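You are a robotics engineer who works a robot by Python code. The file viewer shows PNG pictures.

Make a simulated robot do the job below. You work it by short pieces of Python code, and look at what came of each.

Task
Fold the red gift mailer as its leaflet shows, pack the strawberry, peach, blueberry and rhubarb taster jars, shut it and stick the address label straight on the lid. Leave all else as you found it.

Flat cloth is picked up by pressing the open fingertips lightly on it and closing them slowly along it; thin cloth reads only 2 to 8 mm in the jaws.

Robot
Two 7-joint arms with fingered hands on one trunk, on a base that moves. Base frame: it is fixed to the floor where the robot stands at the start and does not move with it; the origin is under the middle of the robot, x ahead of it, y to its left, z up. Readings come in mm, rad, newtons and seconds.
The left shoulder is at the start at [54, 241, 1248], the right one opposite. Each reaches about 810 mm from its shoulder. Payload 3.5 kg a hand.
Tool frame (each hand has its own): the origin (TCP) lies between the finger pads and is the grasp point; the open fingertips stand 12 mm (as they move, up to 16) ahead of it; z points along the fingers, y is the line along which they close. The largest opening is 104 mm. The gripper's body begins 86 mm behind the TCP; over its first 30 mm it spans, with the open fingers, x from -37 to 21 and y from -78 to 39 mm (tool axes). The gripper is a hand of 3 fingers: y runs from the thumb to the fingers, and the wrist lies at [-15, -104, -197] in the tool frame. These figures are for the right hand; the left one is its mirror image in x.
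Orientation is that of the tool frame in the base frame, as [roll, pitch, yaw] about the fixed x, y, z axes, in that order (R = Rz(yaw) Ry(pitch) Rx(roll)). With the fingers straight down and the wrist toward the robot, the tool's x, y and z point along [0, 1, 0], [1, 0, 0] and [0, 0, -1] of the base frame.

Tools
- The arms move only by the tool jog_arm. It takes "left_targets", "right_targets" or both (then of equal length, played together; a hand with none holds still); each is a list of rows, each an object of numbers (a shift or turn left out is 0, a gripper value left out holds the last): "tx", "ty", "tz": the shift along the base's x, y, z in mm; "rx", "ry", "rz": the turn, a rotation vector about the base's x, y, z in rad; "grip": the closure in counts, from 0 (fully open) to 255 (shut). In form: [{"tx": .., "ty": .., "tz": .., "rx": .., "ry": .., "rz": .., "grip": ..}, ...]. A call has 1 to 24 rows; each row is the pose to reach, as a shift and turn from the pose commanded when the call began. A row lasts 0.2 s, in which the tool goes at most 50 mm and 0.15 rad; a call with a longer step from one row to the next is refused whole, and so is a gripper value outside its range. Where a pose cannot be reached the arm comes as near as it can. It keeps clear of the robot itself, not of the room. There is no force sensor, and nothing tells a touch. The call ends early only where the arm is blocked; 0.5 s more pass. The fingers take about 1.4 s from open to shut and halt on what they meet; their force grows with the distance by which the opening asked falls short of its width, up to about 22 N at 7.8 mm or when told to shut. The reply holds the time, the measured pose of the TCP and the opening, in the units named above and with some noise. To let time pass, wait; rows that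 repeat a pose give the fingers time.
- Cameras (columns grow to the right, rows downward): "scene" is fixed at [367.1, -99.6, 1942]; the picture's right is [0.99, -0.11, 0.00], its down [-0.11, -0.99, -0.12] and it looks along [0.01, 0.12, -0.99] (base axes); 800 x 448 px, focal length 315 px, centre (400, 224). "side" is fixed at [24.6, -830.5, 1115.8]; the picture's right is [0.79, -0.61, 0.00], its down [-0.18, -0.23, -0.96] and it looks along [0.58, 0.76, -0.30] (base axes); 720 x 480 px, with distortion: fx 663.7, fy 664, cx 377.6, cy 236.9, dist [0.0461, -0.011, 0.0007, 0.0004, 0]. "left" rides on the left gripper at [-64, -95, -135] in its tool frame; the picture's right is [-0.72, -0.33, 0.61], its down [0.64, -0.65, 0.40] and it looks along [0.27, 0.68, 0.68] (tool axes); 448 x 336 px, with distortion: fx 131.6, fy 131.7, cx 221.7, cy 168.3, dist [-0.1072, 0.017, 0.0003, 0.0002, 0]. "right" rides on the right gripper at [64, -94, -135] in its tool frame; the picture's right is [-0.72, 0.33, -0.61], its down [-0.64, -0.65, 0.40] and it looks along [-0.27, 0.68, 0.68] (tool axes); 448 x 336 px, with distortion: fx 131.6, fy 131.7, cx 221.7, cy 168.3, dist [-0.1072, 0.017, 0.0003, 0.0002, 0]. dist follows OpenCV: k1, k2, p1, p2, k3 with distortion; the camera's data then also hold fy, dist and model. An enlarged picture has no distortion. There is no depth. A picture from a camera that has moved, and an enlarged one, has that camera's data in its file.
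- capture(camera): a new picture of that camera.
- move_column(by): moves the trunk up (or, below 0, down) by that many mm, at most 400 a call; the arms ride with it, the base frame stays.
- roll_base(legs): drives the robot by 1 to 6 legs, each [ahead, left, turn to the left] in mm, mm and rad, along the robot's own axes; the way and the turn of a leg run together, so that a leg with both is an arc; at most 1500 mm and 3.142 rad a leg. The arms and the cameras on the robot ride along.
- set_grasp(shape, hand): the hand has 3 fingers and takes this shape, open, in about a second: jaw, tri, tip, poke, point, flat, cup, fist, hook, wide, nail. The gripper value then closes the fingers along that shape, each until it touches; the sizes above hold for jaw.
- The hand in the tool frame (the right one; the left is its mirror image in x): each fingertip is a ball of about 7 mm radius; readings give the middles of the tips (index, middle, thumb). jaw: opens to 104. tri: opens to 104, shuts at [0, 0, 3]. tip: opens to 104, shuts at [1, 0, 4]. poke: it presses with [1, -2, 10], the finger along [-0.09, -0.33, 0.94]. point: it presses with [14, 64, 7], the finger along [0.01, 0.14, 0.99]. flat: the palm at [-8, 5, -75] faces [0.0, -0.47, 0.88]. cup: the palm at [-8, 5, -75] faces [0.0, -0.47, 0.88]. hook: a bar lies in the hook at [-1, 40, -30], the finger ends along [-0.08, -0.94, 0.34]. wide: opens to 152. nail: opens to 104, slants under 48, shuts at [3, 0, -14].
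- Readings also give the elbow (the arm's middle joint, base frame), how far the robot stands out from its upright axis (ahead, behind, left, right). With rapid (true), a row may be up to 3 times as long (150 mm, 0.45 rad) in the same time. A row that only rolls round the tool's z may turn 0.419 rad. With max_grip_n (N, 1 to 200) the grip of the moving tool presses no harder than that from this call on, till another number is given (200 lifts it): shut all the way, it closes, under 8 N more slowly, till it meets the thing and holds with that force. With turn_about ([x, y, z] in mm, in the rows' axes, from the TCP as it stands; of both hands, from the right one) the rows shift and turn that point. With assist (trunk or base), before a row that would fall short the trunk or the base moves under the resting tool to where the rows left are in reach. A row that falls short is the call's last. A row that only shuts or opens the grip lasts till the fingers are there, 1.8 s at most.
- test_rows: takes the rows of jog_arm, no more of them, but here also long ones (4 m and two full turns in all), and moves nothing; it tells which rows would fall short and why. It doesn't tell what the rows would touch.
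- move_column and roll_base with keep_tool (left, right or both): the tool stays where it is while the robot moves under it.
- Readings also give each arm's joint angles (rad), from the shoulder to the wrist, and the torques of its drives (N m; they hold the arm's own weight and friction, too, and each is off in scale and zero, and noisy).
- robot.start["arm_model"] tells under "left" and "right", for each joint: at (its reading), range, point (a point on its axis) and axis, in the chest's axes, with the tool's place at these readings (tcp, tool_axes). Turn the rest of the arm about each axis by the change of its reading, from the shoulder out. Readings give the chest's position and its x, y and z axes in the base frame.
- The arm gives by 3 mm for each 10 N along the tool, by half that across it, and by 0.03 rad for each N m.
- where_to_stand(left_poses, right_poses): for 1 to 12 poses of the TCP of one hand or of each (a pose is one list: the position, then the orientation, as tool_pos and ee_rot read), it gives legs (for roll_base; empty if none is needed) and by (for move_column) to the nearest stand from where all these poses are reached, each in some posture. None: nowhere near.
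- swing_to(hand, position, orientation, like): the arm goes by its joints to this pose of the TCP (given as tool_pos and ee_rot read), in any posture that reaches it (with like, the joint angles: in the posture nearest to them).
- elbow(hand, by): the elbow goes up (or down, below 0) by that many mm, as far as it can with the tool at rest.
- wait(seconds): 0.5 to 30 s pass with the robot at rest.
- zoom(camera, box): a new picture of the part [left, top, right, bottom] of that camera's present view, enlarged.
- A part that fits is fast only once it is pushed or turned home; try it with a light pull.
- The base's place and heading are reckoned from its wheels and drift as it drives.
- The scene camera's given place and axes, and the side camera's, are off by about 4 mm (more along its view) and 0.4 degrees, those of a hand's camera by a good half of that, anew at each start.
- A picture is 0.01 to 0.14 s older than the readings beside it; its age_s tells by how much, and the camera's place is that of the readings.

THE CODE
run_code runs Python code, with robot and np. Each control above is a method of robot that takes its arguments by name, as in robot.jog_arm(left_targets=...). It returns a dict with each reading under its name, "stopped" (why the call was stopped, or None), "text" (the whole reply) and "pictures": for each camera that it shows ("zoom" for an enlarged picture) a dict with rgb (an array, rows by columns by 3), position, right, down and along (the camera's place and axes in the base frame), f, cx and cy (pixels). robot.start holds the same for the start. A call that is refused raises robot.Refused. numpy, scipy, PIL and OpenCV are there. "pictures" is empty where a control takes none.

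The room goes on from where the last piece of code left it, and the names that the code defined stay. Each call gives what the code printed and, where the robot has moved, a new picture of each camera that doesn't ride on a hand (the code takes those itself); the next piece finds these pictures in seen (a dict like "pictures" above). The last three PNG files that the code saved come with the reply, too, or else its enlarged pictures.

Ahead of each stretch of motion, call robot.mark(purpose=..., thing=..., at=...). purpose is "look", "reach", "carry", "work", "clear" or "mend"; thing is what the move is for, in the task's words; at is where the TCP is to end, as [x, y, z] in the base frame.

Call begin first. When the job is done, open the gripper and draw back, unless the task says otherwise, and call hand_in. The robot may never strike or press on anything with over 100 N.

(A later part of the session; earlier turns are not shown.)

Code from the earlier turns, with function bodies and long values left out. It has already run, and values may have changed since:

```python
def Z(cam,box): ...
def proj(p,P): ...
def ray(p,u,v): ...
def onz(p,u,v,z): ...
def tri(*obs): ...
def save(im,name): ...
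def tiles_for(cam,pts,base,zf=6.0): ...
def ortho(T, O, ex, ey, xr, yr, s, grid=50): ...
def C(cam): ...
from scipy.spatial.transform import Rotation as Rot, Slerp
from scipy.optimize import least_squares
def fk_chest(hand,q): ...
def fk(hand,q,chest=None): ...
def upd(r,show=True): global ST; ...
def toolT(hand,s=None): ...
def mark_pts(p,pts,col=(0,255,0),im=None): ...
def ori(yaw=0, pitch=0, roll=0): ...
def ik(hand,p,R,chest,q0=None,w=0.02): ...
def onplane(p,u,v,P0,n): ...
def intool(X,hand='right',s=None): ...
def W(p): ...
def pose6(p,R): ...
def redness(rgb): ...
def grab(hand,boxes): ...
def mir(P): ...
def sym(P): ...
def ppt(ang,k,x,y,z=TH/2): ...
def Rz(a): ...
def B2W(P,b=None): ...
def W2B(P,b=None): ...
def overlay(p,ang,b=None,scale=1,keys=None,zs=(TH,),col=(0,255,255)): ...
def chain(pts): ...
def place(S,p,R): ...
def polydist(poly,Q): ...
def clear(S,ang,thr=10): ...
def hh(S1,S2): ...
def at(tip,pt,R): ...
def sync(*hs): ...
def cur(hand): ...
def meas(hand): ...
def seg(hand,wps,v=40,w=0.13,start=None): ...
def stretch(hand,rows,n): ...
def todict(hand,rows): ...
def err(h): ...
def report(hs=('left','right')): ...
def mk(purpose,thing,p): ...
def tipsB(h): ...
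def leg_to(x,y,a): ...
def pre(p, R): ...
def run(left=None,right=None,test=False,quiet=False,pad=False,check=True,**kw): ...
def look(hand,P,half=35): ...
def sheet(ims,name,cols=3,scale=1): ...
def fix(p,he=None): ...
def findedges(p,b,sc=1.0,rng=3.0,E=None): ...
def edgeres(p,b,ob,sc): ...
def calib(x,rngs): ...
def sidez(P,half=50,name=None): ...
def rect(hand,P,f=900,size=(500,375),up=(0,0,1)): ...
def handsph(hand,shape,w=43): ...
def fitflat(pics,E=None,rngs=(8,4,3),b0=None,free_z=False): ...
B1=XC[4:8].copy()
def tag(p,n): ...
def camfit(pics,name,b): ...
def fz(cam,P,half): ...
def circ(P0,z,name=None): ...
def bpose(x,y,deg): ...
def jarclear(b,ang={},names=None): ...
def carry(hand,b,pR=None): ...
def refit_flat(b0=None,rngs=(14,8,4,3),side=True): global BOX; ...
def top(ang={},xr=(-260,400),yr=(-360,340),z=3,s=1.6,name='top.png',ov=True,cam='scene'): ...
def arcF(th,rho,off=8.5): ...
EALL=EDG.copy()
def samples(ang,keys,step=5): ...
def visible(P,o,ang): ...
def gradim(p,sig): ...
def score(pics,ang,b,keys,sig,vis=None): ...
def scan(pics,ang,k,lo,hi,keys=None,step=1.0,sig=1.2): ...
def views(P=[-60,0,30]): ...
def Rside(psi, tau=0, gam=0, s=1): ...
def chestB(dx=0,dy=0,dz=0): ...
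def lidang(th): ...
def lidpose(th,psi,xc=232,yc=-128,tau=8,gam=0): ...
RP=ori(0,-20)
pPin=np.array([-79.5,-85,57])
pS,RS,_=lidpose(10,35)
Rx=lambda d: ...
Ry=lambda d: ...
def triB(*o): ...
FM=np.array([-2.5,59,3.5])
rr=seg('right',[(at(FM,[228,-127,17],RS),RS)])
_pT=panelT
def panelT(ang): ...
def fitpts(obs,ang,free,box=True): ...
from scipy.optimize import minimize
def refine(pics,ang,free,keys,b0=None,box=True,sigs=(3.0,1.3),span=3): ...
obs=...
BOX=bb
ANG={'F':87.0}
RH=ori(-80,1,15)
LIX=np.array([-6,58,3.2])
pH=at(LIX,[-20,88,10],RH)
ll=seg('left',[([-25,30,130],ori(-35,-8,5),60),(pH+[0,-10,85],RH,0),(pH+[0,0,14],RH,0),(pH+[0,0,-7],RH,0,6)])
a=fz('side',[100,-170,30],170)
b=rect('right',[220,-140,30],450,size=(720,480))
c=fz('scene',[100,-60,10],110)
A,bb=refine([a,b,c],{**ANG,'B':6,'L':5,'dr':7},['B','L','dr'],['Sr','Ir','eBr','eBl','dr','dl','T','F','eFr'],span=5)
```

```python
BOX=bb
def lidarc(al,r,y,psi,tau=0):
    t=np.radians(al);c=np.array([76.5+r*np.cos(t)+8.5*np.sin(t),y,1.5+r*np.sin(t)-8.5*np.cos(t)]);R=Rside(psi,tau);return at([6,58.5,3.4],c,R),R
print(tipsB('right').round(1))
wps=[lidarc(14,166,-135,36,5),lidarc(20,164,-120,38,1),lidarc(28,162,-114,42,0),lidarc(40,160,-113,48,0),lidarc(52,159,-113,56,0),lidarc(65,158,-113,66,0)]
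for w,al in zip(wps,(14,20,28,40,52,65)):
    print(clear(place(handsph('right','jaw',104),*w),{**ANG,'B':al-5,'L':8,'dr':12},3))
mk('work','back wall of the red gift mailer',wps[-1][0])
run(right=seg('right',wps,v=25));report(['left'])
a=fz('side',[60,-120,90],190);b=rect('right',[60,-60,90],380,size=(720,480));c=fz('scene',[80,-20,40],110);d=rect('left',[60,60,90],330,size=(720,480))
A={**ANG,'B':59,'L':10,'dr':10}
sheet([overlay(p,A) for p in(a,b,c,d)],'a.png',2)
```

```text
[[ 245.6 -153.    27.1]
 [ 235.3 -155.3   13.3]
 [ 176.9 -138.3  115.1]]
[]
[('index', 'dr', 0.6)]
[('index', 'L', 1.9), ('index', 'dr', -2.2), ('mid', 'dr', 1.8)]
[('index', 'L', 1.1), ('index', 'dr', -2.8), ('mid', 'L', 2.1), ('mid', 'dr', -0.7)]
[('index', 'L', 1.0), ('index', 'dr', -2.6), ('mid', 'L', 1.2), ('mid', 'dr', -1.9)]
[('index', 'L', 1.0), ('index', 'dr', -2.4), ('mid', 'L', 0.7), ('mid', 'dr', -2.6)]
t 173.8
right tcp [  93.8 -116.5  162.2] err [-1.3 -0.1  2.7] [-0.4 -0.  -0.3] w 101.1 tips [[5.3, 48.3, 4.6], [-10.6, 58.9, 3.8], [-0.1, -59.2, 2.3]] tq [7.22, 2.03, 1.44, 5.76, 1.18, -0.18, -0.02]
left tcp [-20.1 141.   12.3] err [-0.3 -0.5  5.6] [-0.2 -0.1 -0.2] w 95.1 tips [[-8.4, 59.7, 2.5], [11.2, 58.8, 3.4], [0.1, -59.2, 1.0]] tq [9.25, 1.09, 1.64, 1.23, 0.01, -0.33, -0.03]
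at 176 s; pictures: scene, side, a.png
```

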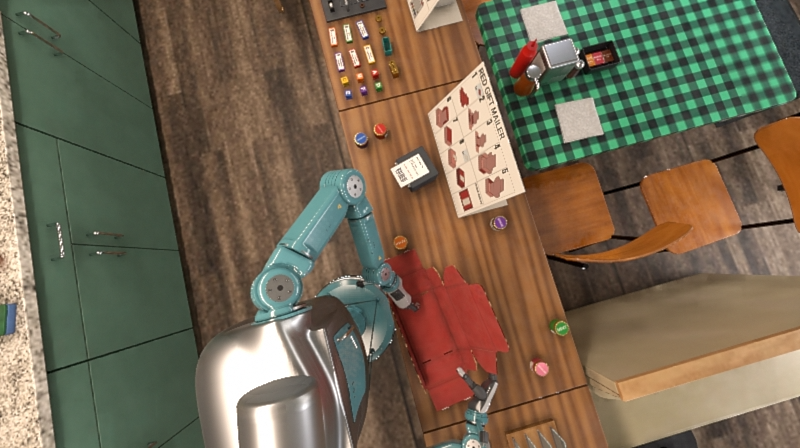

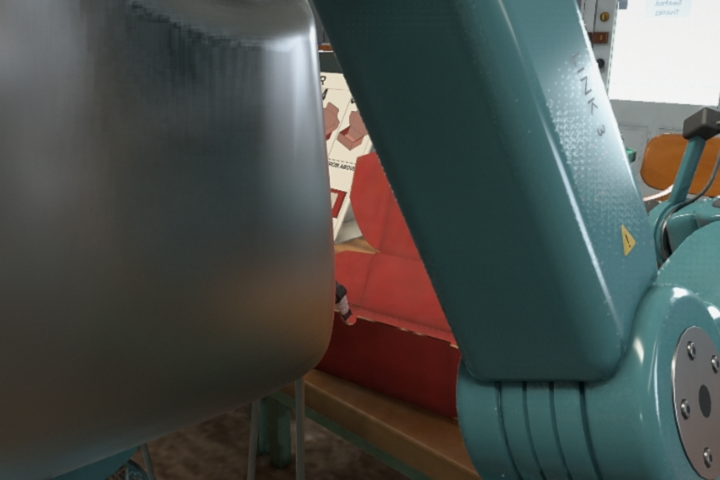

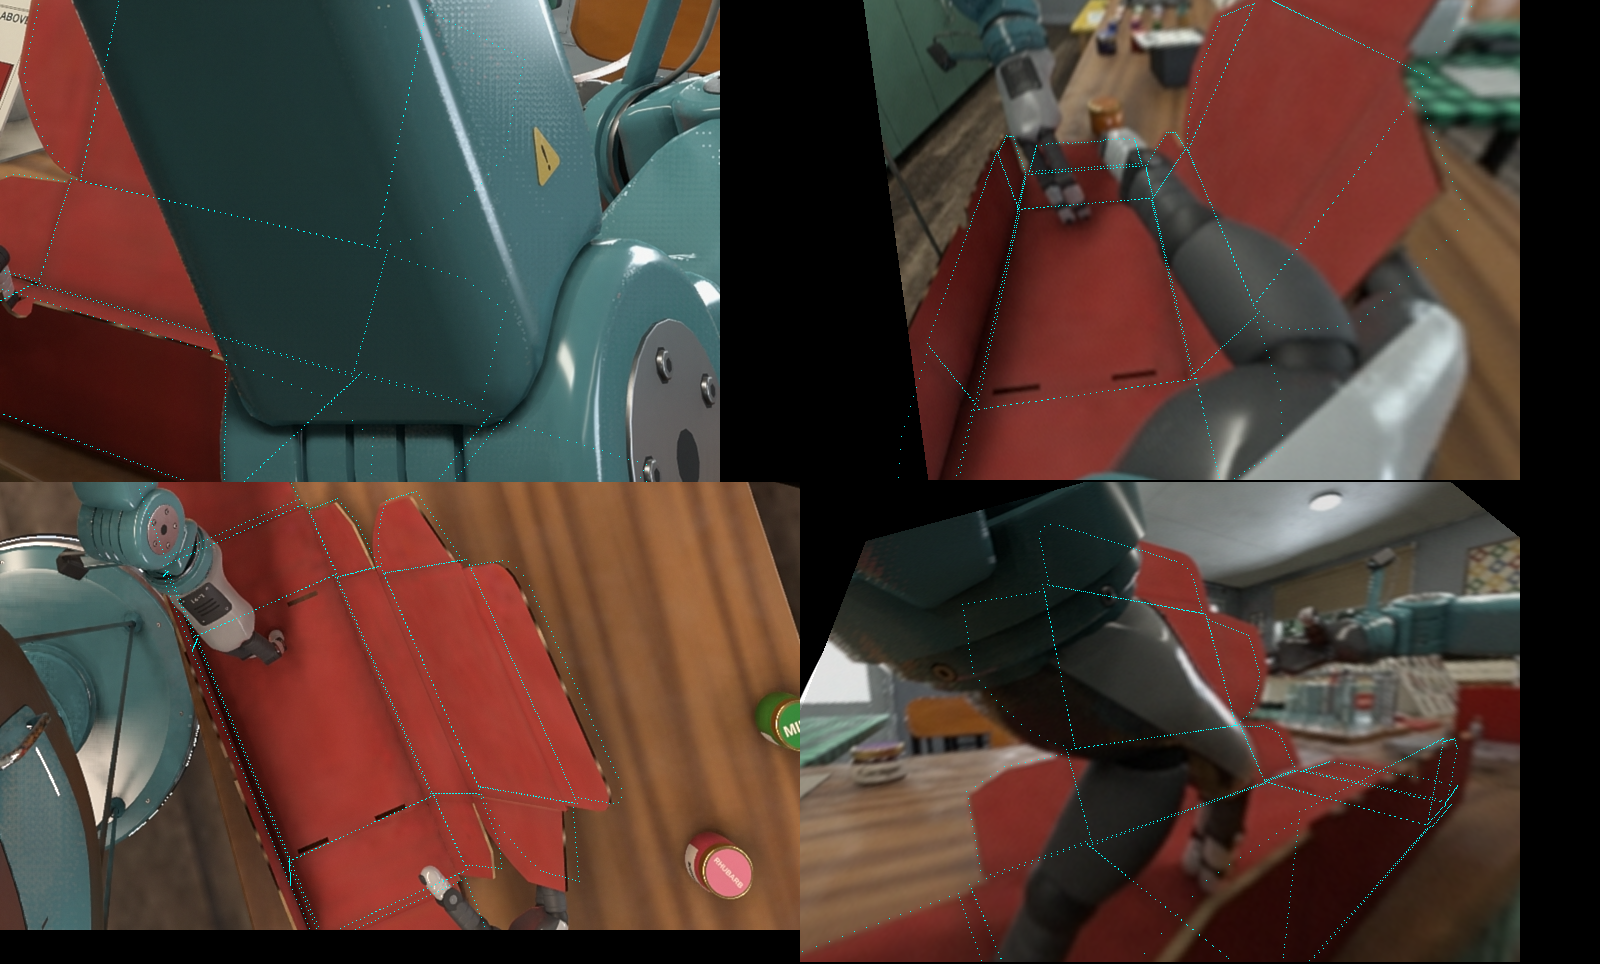

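```python
KB=['Sr','Ir','Il','eBr','eBl','dr','dl','T','F','eFr','eFl']
A,bb=refine([b,c,d],{**ANG,'B':59,'L':13,'dr':14},['B','L','dr'],KB,b0=BOX+[0,0,0,-0.015],span=5);BOX=bb
print(tipsB('right').round(1),tipsB('left').round(1))
wps=[lidarc(78,156,-113,76,0),lidarc(90,155,-113,85,0),lidarc(102,155,-113,92,0),lidarc(112,154,-113,98,0)]
mk('work','back wall of the red gift mailer',wps[-1][0])
run(right=seg('right',wps,v=25));report(['left'])
def views2():
    return [fz('side',[20,-60,110],190),rect('right',[20,-20,90],330,size=(720,480)),fz('scene',[20,-20,40],120),rect('left',[20,20,90],330,size=(720,480))]
V=views2()
A,bb=refine(V[1:],{**ANG,'B':104,'L':16,'dr':14},['B','L','dr'],KB,b0=BOX+[0,0,0,-0.01],span=6)
sheet([overlay(p,A,bb) for p in V],'a.png',2)
```

```text
{'B': 61.9, 'L': 8.4, 'dr': 15.7} move [-4.5 -1.   0. ] -0.4 score 1000
[[ 145.3 -110.3  147.3]
 [ 148.5 -111.2  128.5]
 [  44.9 -112.5  186.1]] [[-14.   81.7   8.9]
 [  4.8  85.8  13.1]
 [-25.9 200.3  10.1]]
t 178.1
right tcp [ -31.3 -116.7  135.2] err [-0.9 -0.3  1.8] [-0.2 -0.  -0.1] w 101.3 tips [[5.7, 50.7, 5.3], [-10.6, 58.9, 3.8], [-0.1, -59.2, 2.3]] tq [2.59, 3.12, 0.75, 4.32, 0.59, -0.36, 0.05]
left tcp [-16.4 139.8  11.8] err [-0.2 -2.6  5.1] [-1.1 -0.1 -0.5] w 90.1 tips [[-6.2, 50.8, 5.8], [11.2, 58.8, 3.4], [0.2, -55.9, 0.9]] tq [8.22, 2.6, 0.8, -0.14, 0.5, -0.84, -0.08]
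{'B': 104.6, 'L': 10.2, 'dr': 11.7} move [-9.   0.8  0. ] -2.6 score 1156
at 180 s; pictures: scene, side, a.png
```

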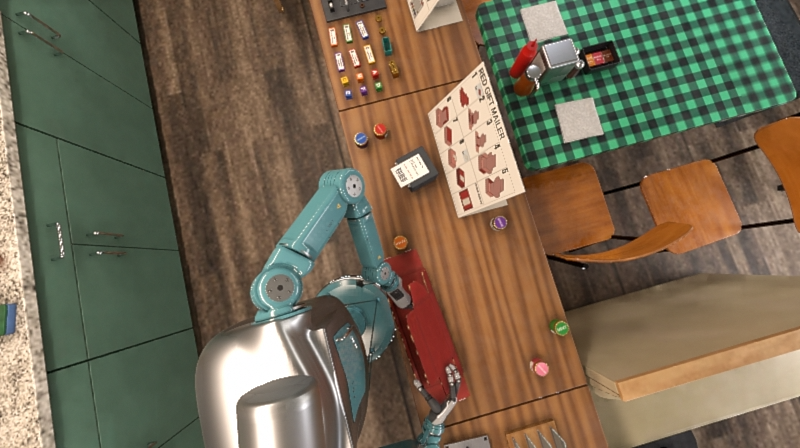

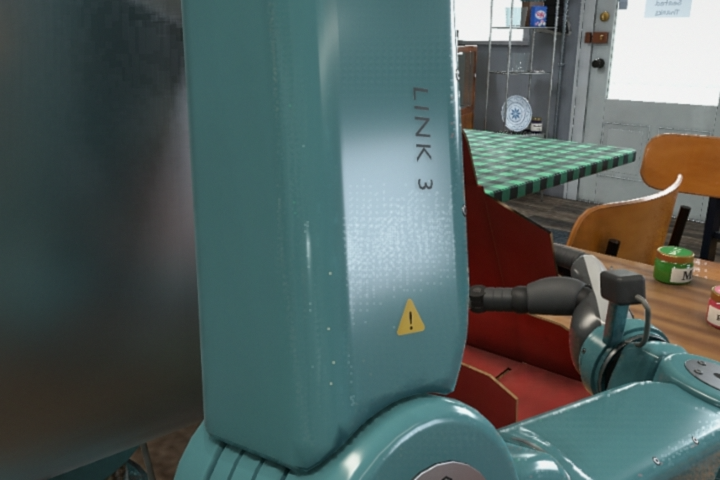

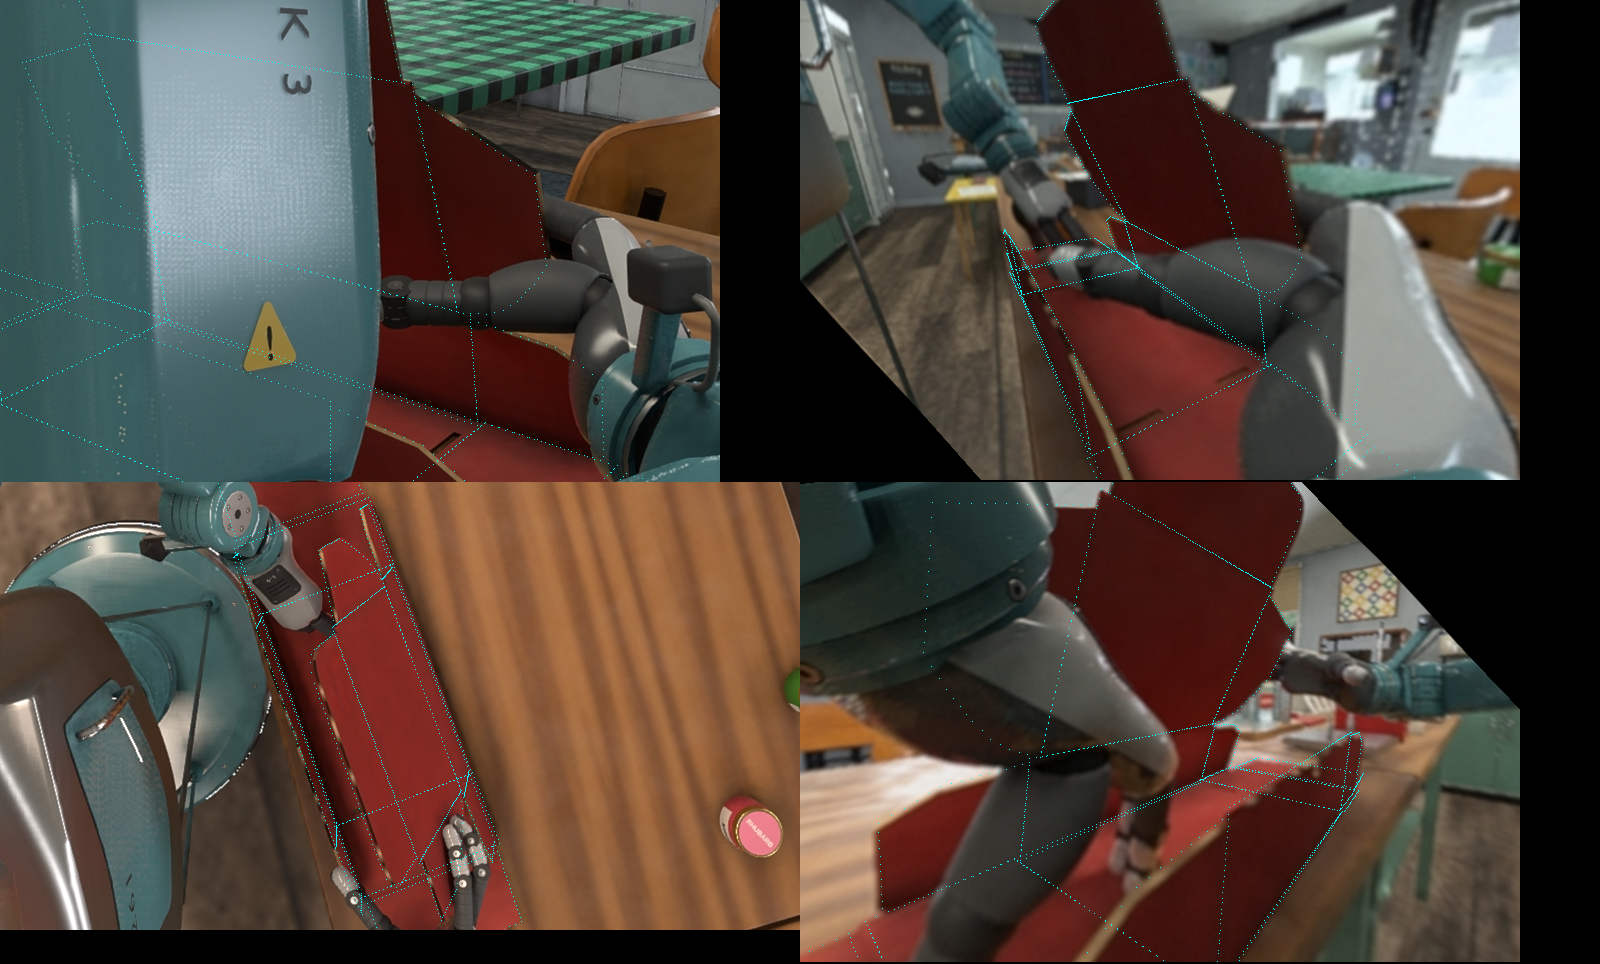

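```python
BOX=bb;print(W2B(BOX[:3],B1),np.degrees(BOX[3]-B1[3]))
p,R=cur('right');c0=p+R@[6,58.5,3.4];d=c0-[76.5,0,1.5];al=np.degrees(np.arctan2(d[2],d[0])+np.arcsin(8.5/np.hypot(d[0],d[2])));print(c0,al)
wps=[lidarc(al+6,152,c0[1],98,0),lidarc(al+11.3,152,c0[1],98,0)]
print(clear(place(handsph('right','jaw',104),*wps[-1]),{**ANG,'B':116,'L':11,'dr':12},15),clear(place(handsph('left','jaw',104),*meas('left')),{**ANG,'B':116,'L':11},15))
mk('work','back wall of the red gift mailer',wps[-1][0])
run(right=seg('right',wps,v=15));report(['left'])
V=views2()
A,bb=refine(V,{**ANG,'B':115,'L':11,'dr':12},['B','L','dr','F'],KB,span=4)
sheet([overlay(p,A,bb) for p in V],'a.png',2)
```

```text
[-125.35450229  -57.58465751    0.        ] 4.3613408058701815
[  40.94652942 -112.07904322  147.47046965] 106.93212692427684
[('body', 'dr', 9.7), ('index', 'L', 9.5), ('index', 'dr', 9.3), ('mid', 'L', 2.2), ('mid', 'dr', -0.8)] [('body', 'dl', 2.4), ('thumb', 'table', -1.3), ('thumb', 'Sl', -1.6), ('thumb', 'Pl', -4.3), ('thumb', 'Il', -4.0), ('index', 'table', 0.5), ('index', 'floor', -2.5), ('mid', 'table', 4.9), ('mid', 'floor', 1.9)]
t 181.3
right tcp [ -45.3 -115.   128.5] err [-0.3  0.4  3.1] [-0.1  0.1  0.1] w 101.2 tips [[6.1, 48.4, 5.3], [-10.6, 58.9, 3.8], [-0.1, -59.2, 2.3]] tq [0.62, 1.96, 0.58, 4.77, 0.65, -0.74, -0.03]
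left tcp [-13.9 138.6  11.7] err [-0.3 -2.5  5. ] [-1.1 -0.1 -0.6] w 89.6 tips [[-4.8, 51.1, 4.3], [11.2, 58.8, 3.4], [-1.0, -55.7, 0.8]] tq [7.74, 2.87, 1.18, 0.21, 0.22, -0.81, 0.02]
{'B': 117.8, 'L': 8.2, 'dr': 9.5, 'F': 84.7} move [ 2.4 -0.3  0. ] -0.2 score 1318
at 183 s; pictures: scene, side, a.png
```

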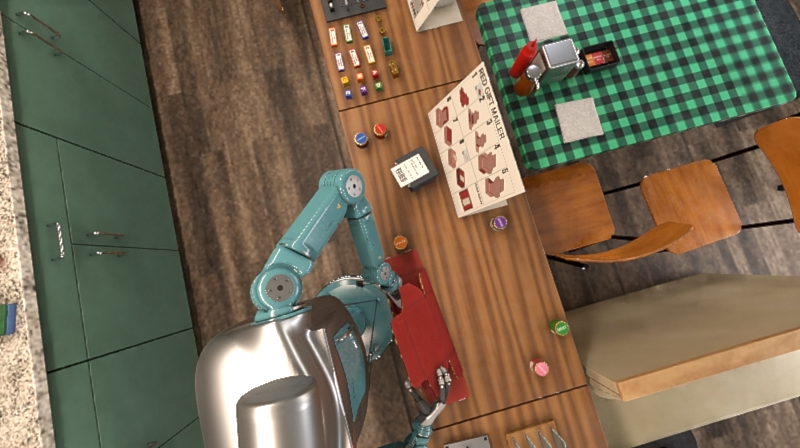

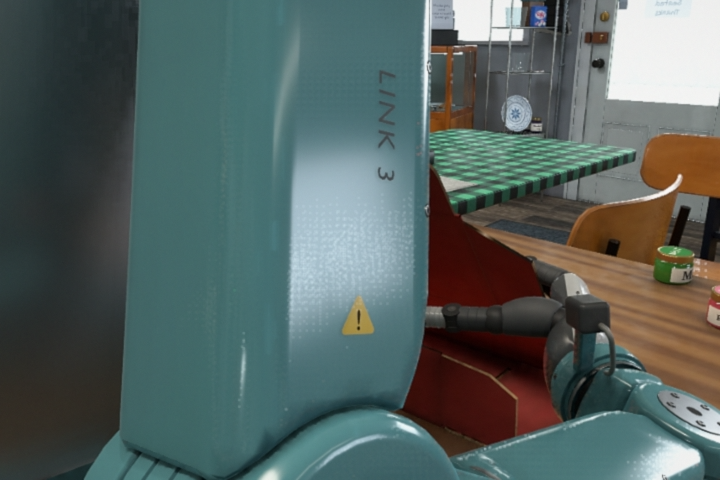

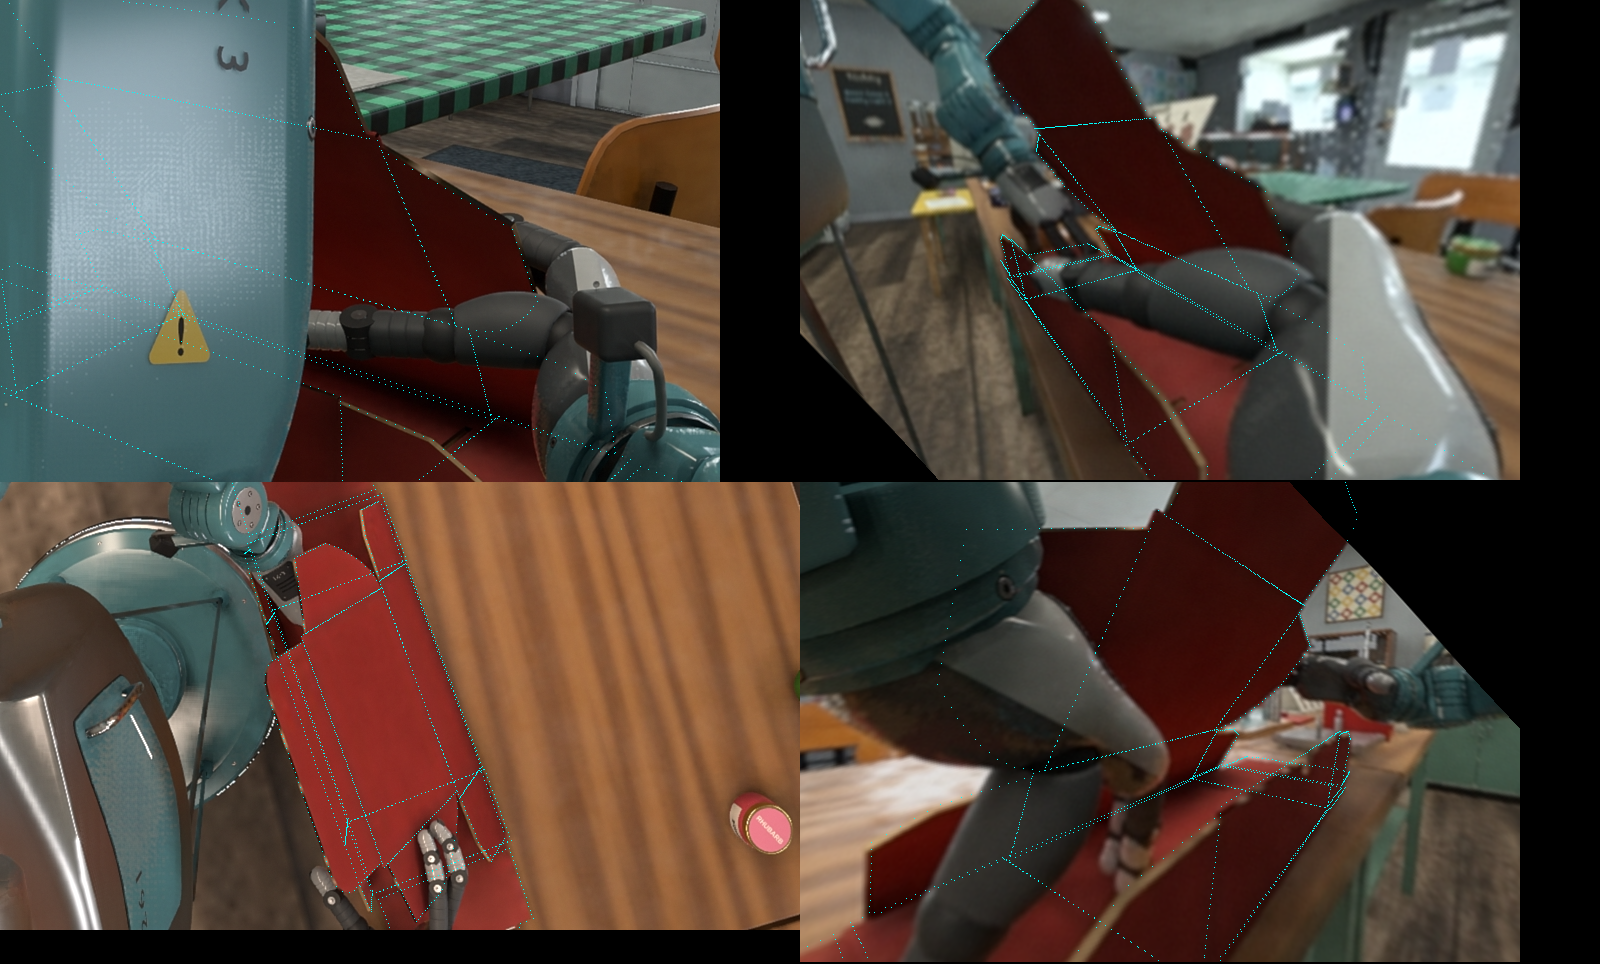

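```python
BOX=bb
wps=[lidarc(al_,154,c0[1]-3,ps,0) for al_,ps in((108,96),(96,92),(84,90),(72,88))]
mk('clear','back wall of the red gift mailer',wps[-1][0])
run(right=seg('right',wps,v=30))
V=views2()
B_=scan(V,{**ANG},'B',60,110,['eBr','eBl','dr','dl','T'],step=2,sig=3)
A,bb=refine(V,{**ANG,'B':B_,'L':0,'dr':0},['B','L','dr','F'],KB,span=4)
sheet([overlay(p,A,bb) for p in V],'a.png',2)
```

```text
t 185.4
right tcp [  72.7 -117.5  143.6] err [-0.8  0.9  2.2] [-0.1 -0.5  0.1] w 101.8 tips [[6.1, 58.2, 2.7], [-10.6, 58.9, 3.8], [-0.1, -59.2, 2.3]] tq [5.18, 2.92, 1.74, 4.97, 0.69, -0.04, 0.03]
B best 88.0 score 562.4 median 287.9
{'B': 87.3, 'L': -0.6, 'dr': 2.8, 'F': 85.6} move [-0.9  0.8  0. ] 0.1 score 1130
at 187 s; pictures: scene, side, a.png
```

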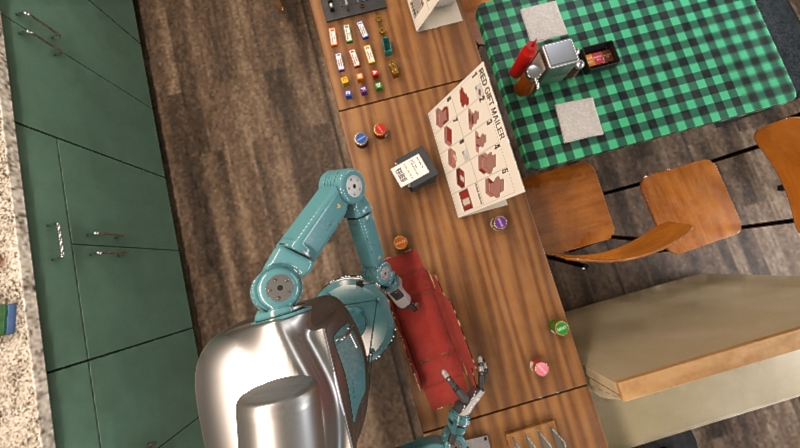

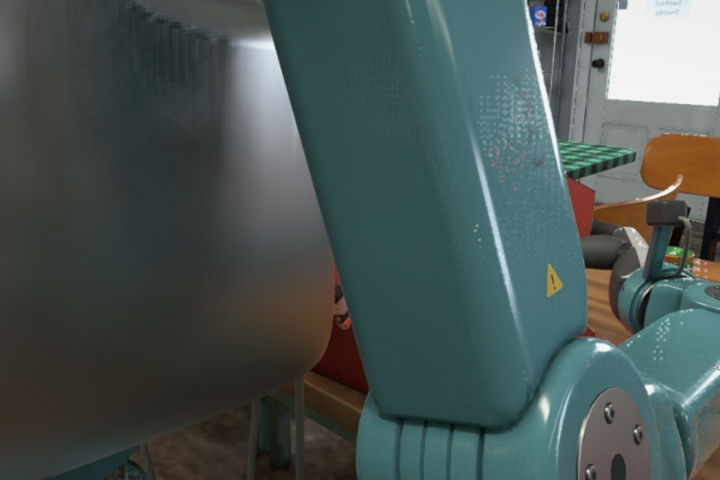

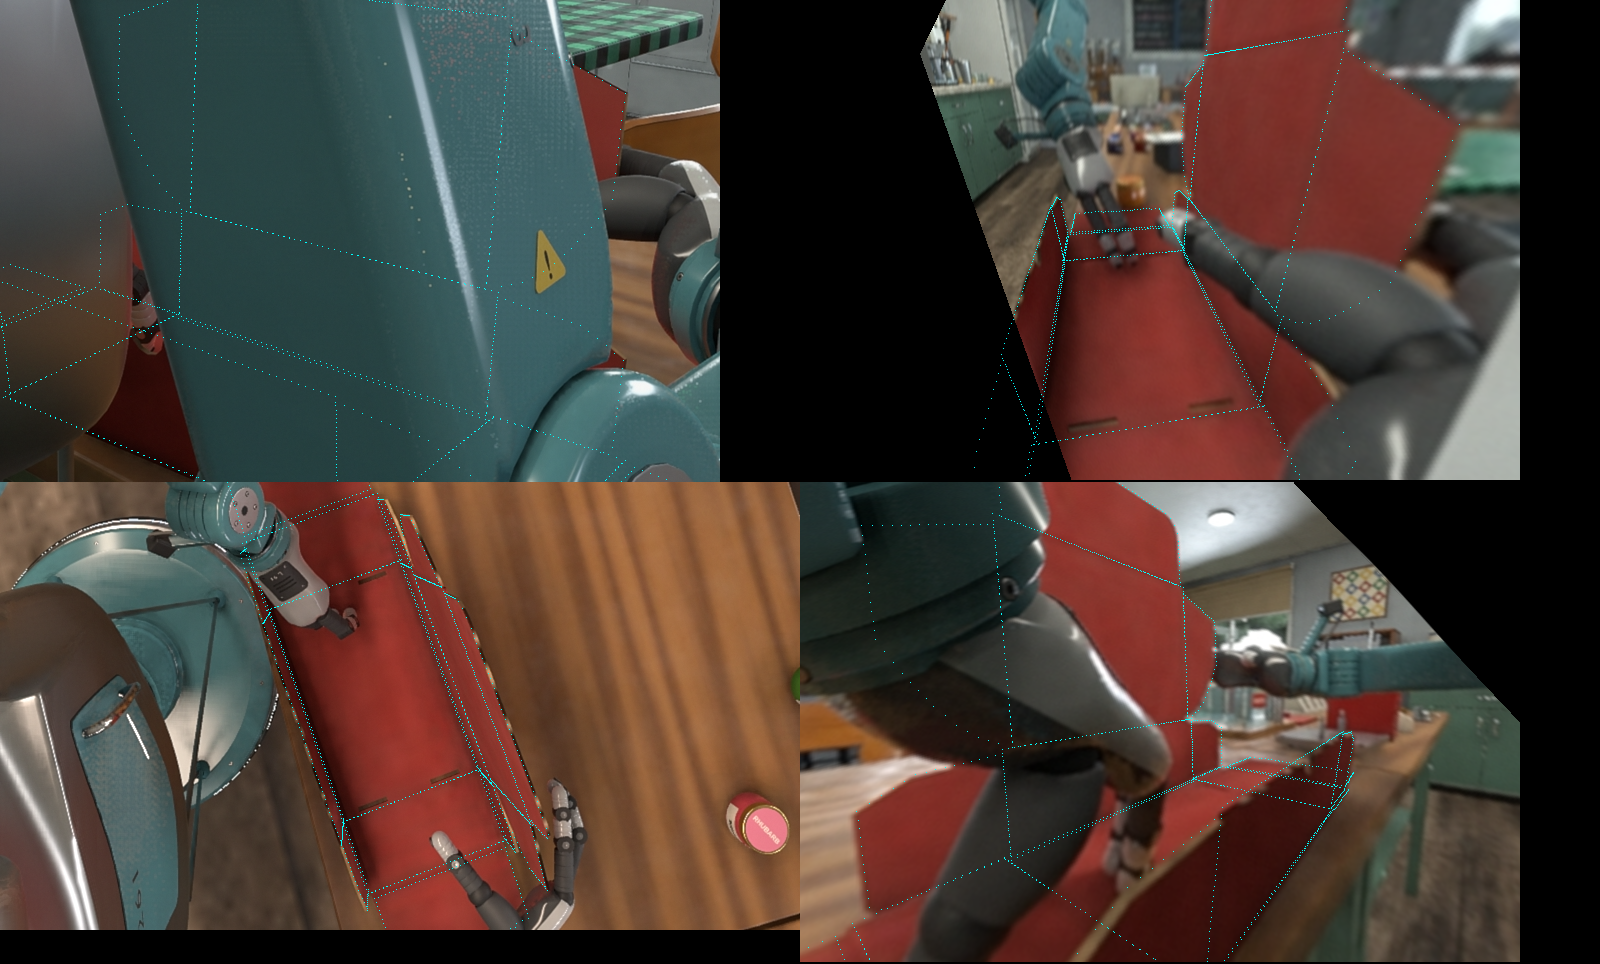

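```python
BOX=bb;ANG={'F':85.6,'B':87.3,'dr':2.5}
GH=130;IXh=np.array([6,32.2,3.5]);THh=np.array([0,-33,3.])
RE=Rside(90,35)
def earpose(k,e,rad=55,h=35,R=None):
    s=1 if k[-1]=='l' else -1;f=1 if k[1]=='B' else -1
    R=Rside(90,35,0,-s) if R is None else R
    c=ppt({**ANG,k:e},k,f*(76.5+h),s*(112.5+rad),-7);tip=(IXh*[-s,1,1]) if f>0 else THh
    return at(tip,c,R),R
for k in('eBr','eFr'):
    for e in(-8,20,45,70,90,112):
        p,R=earpose(k,e);print(k,e,p.round(),clear(place(handsph('right','jaw',51),p,R),{**ANG,'eBr':84,k:max(e,0)},5))
rr=seg('right',[([75,-160,125],Rside(90,12),60),(earpose('eBr',-12)[0]+[0,-8,20],RE,GH),(*earpose('eBr',-8),GH)])
print([clear(place(handsph('right','jaw',70),r_[0],r_[1]),ANG,3) for r_ in rr])
r2=seg('right',[earpose('eBr',e) for e in(10,30,50,70,88,101,112)],start=rr[-1][:2])
run(right=rr+r2,test=True)
```

```text
eBr -8 [  62. -172.   33.] []
eBr 20 [  35. -173.   34.] [('index', 'eBr', -0.6), ('mid', 'eBr', 3.4)]
eBr 45 [  13. -164.   35.] [('index', 'eBr', -0.9)]
eBr 70 [  -3. -146.   36.] [('index', 'eBr', -1.2)]
eBr 90 [  -9. -127.   36.] [('index', 'eBr', -1.4)]
eBr 112 [  -8. -106.   36.] [('index', 'eBr', -1.6)]
eFr -8 [ -62. -168.   37.] []
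eFr 20 [ -35. -170.   39.] [('thumb', 'eFr', -1.2)]
eFr 45 [ -13. -160.   41.] [('thumb', 'eFr', -1.1)]
eFr 70 [   2. -142.   42.] [('thumb', 'eFr', -1.1)]
eFr 90 [   9. -123.   42.] [('thumb', 'eFr', -1.0), ('index', 'eBr', -8.0), ('mid', 'eBr', 0.6)]
eFr 112 [   8. -102.   42.] [('thumb', 'eFr', -0.9), ('index', 'eBr', -8.7), ('mid', 'eBr', -7.2)]
[[], [], [], [], [], [], []]
every row is in reach
at 189 s; pictures: scene, side
```

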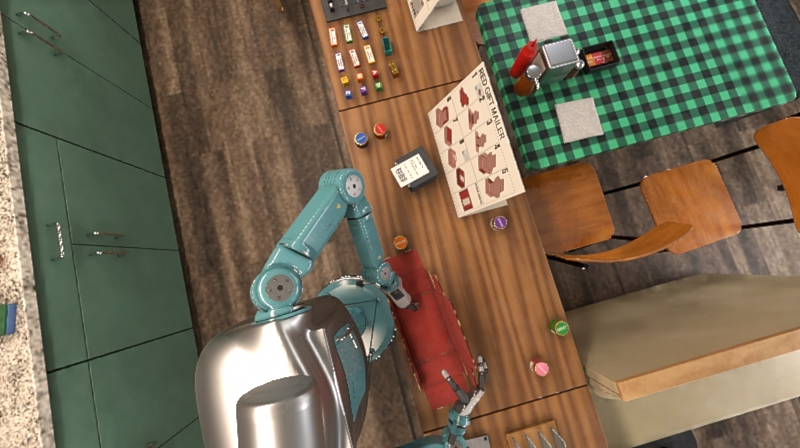

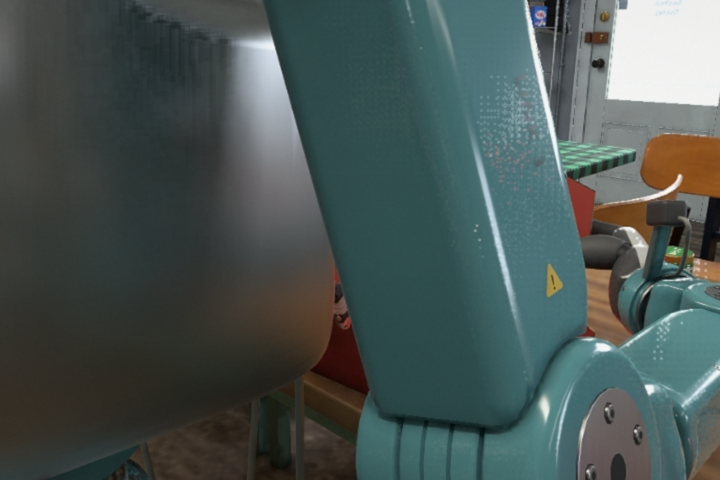

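```python
mk('reach','back right ear of the red gift mailer',rr[-1][0]);run(right=rr,quiet=True,max_grip_n=200)
mk('work','back right ear of the red gift mailer',r2[-1][0]);run(right=r2)
def views3(s=-1):
    return [rect('right',[0,s*100,35],420,size=(720,480)),fz('scene',[0,s*100,40],70),rect('left',[0,s*100,35],500,size=(720,480))]
V=views3();e=scan(V,ANG,'eBr',80,130,step=1.5)
sheet([overlay(p,{**ANG,'eBr':e}) for p in V],'a.png',2)
```

```text
t 194.5
right tcp [  -9.9 -105.4   38.8] err [-1.7  0.7  2.7] [ 0.2 -0.2 -0.3] w 51.0 tips [[6.9, 32.1, 3.9], [-11.5, 33.1, 4.6], [-0.4, -34.2, 2.3]] tq [2.73, 2.61, 1.52, 4.86, 0.54, 0.24, 0.04]
eBr best 111.5 score 117.9 median 47.9
at 198 s; pictures: scene, side, a.png
```

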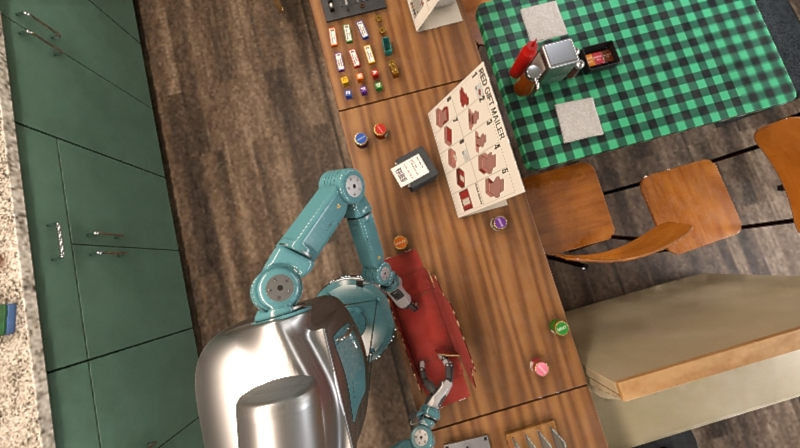

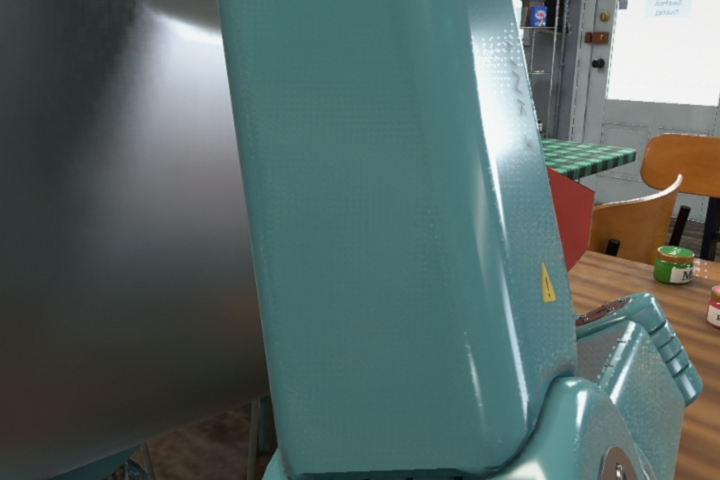

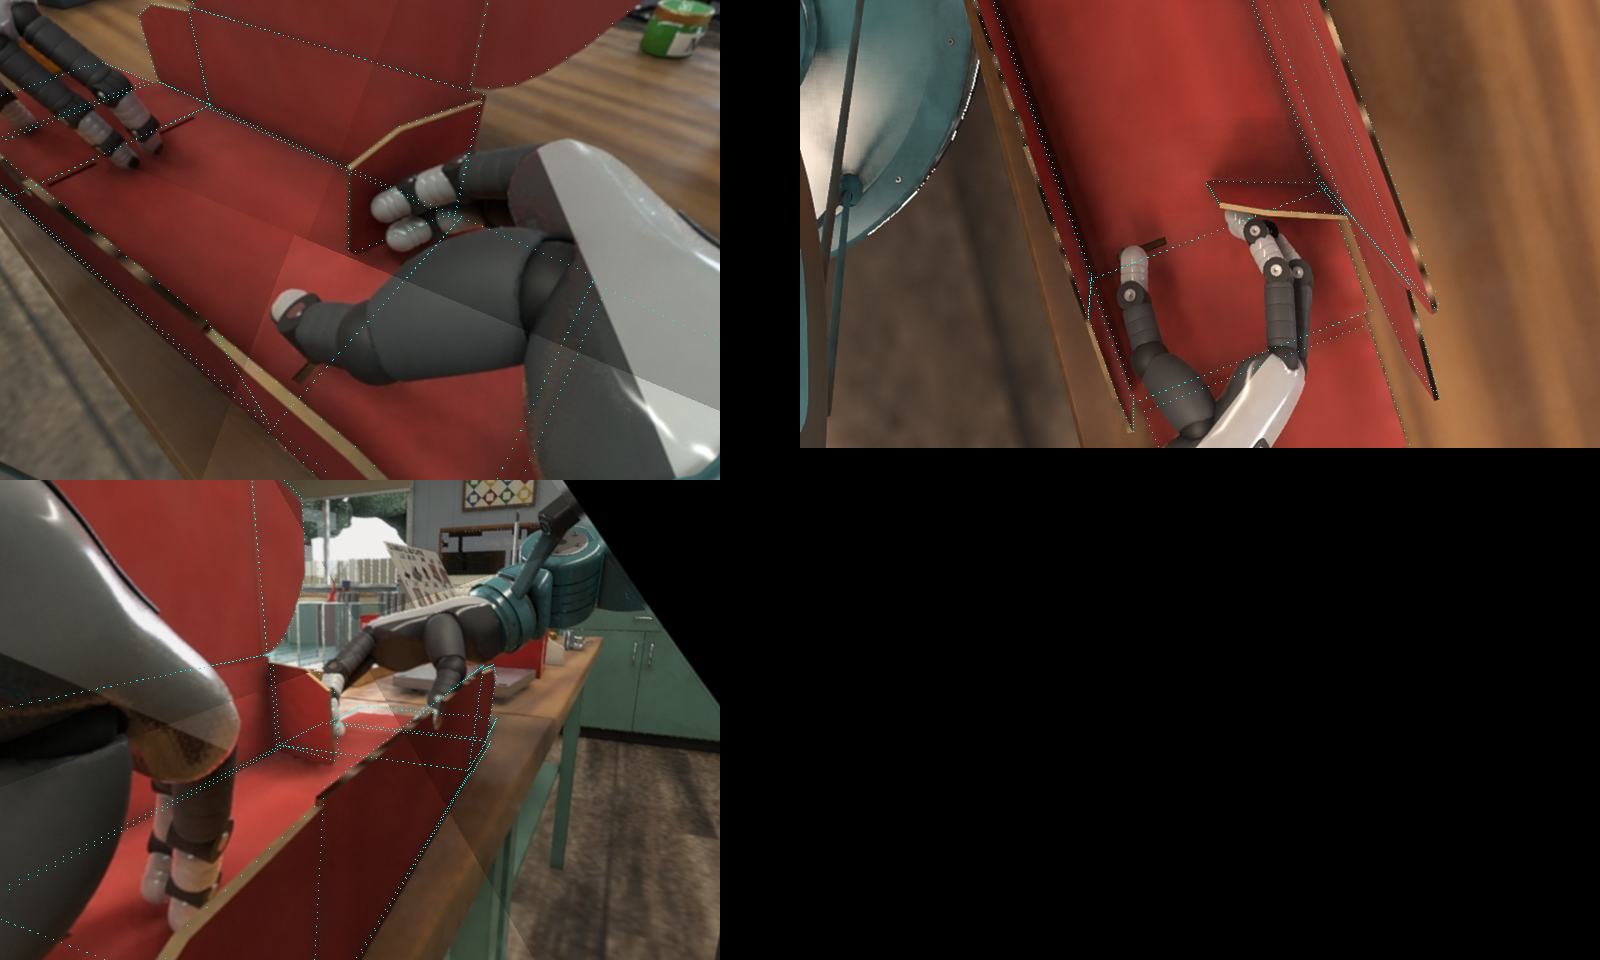

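```python
p,R=cur('right')
rr=seg('right',[(p+[0,-45,3],R),([-15,-203,45],R),([-58,-203,42],R),earpose('eFr',-8)])
print([clear(place(handsph('right','jaw',51),r_[0],r_[1]),{**ANG,'eBr':85},3) for r_ in rr])
mk('reach','front right ear of the red gift mailer',rr[-1][0]);run(right=rr)
V=views3();e=scan(V,ANG,'eBr',50,110,step=1.5);ANG['eBr']=e
sheet([overlay(p,ANG) for p in V],'a.png',2)
```

```text
[[('index', 'eBr', -4.8)], [], [], [], [], [], []]
t 199.8
right tcp [ -64.1 -168.    37.5] err [-1.9  0.3  0.6] [ 0.2 -0.2 -0.3] w 51.0 tips [[6.2, 32.2, 3.5], [-11.5, 33.1, 4.6], [-0.4, -34.2, 2.3]] tq [0.29, 4.84, 2.47, 4.48, 0.69, -0.02, 0.02]
eBr best 83.0 score 121.7 median 42.6
at 203 s; pictures: scene, side, a.png
```

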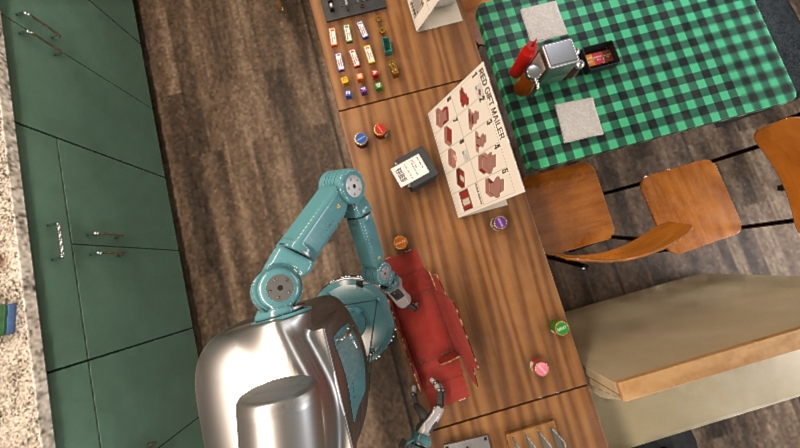

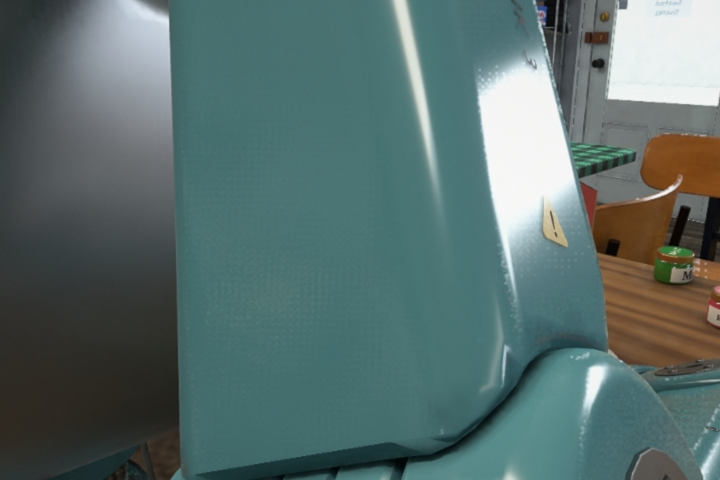

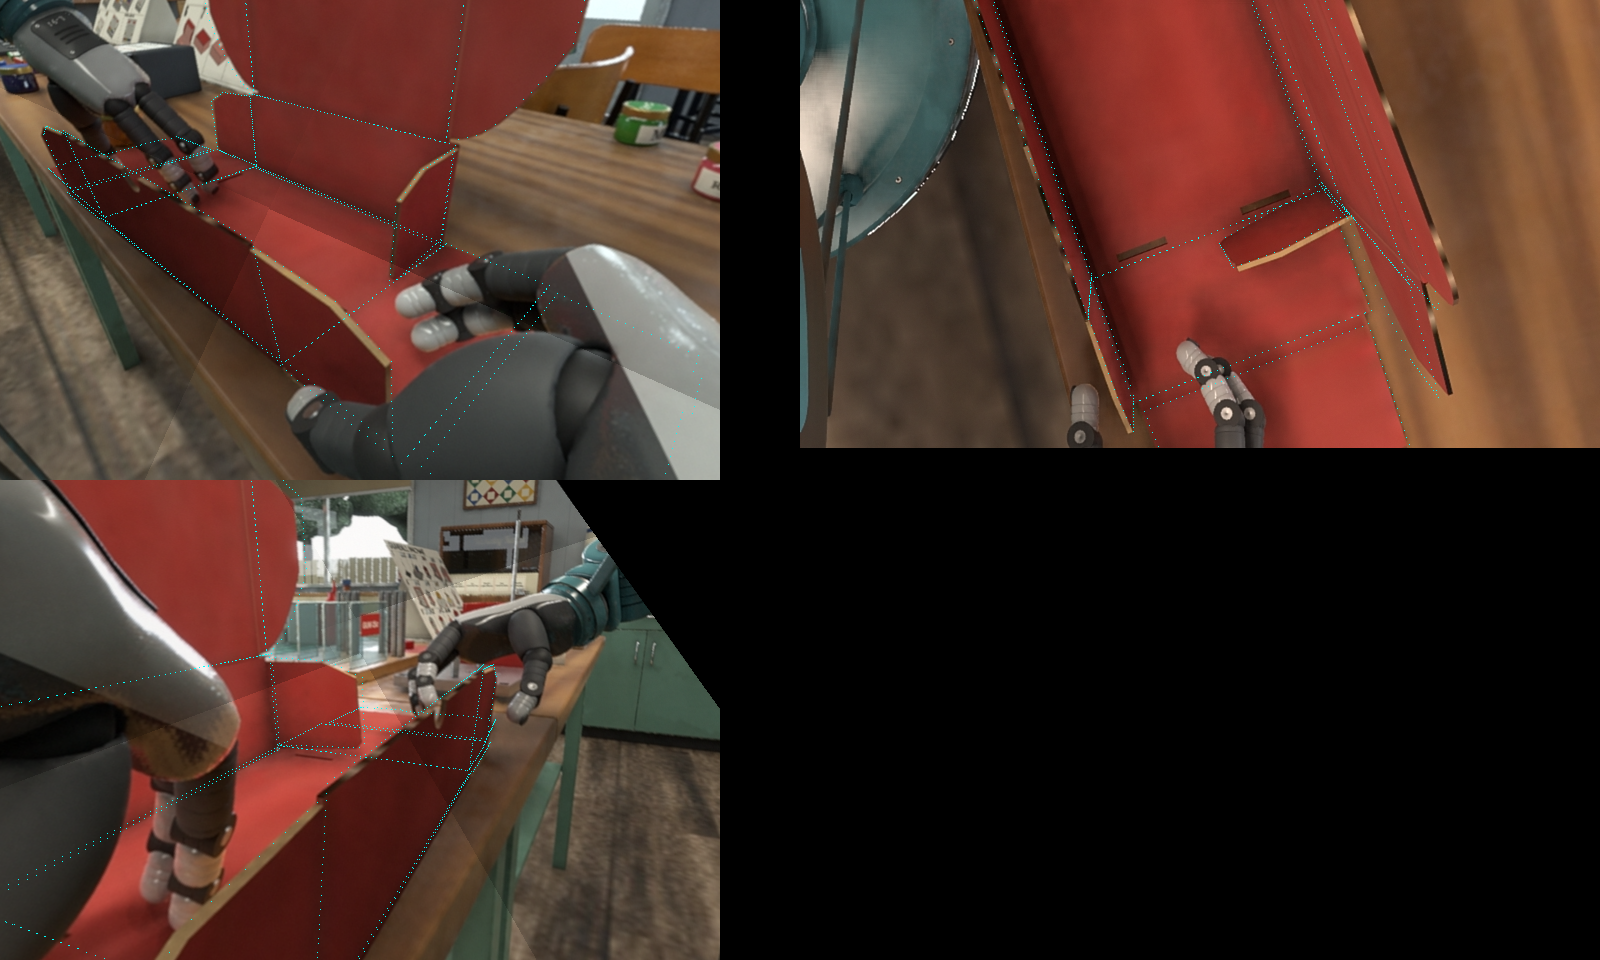

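```python
r2=seg('right',[earpose('eFr',e,R=Rside(90,35,g)) for e,g in((10,3),(30,8),(50,14),(70,20),(88,24),(101,26),(112,27))])
print([clear(place(handsph('right','jaw',51),r_[0],r_[1]),{**ANG,'eFr':112},1) for r_ in r2[-2:]])
mk('work','front right ear of the red gift mailer',r2[-1][0]);run(right=r2)
V=views3();e=scan(V,ANG,'eFr',80,130,step=1.5)
sheet([overlay(p,{**ANG,'eFr':e}) for p in V],'a.png',2)
```

```text
[[], [('thumb', 'eFr', -0.8), ('index', 'eBr', -1.5)]]
t 205.1
right tcp [   2.4 -116.8   43.8] err [-0.7  0.2  1.5] [-0.2 -0.1  0.1] w 49.8 tips [[6.2, 32.2, 3.5], [-11.5, 33.1, 4.6], [0.8, -31.7, 3.0]] tq [-0.17, 0.75, -0.22, 5.15, 0.44, 0.34, -0.04]
eFr best 117.5 score 92.5 median 51.4
at 208 s; pictures: scene, side, a.png
```

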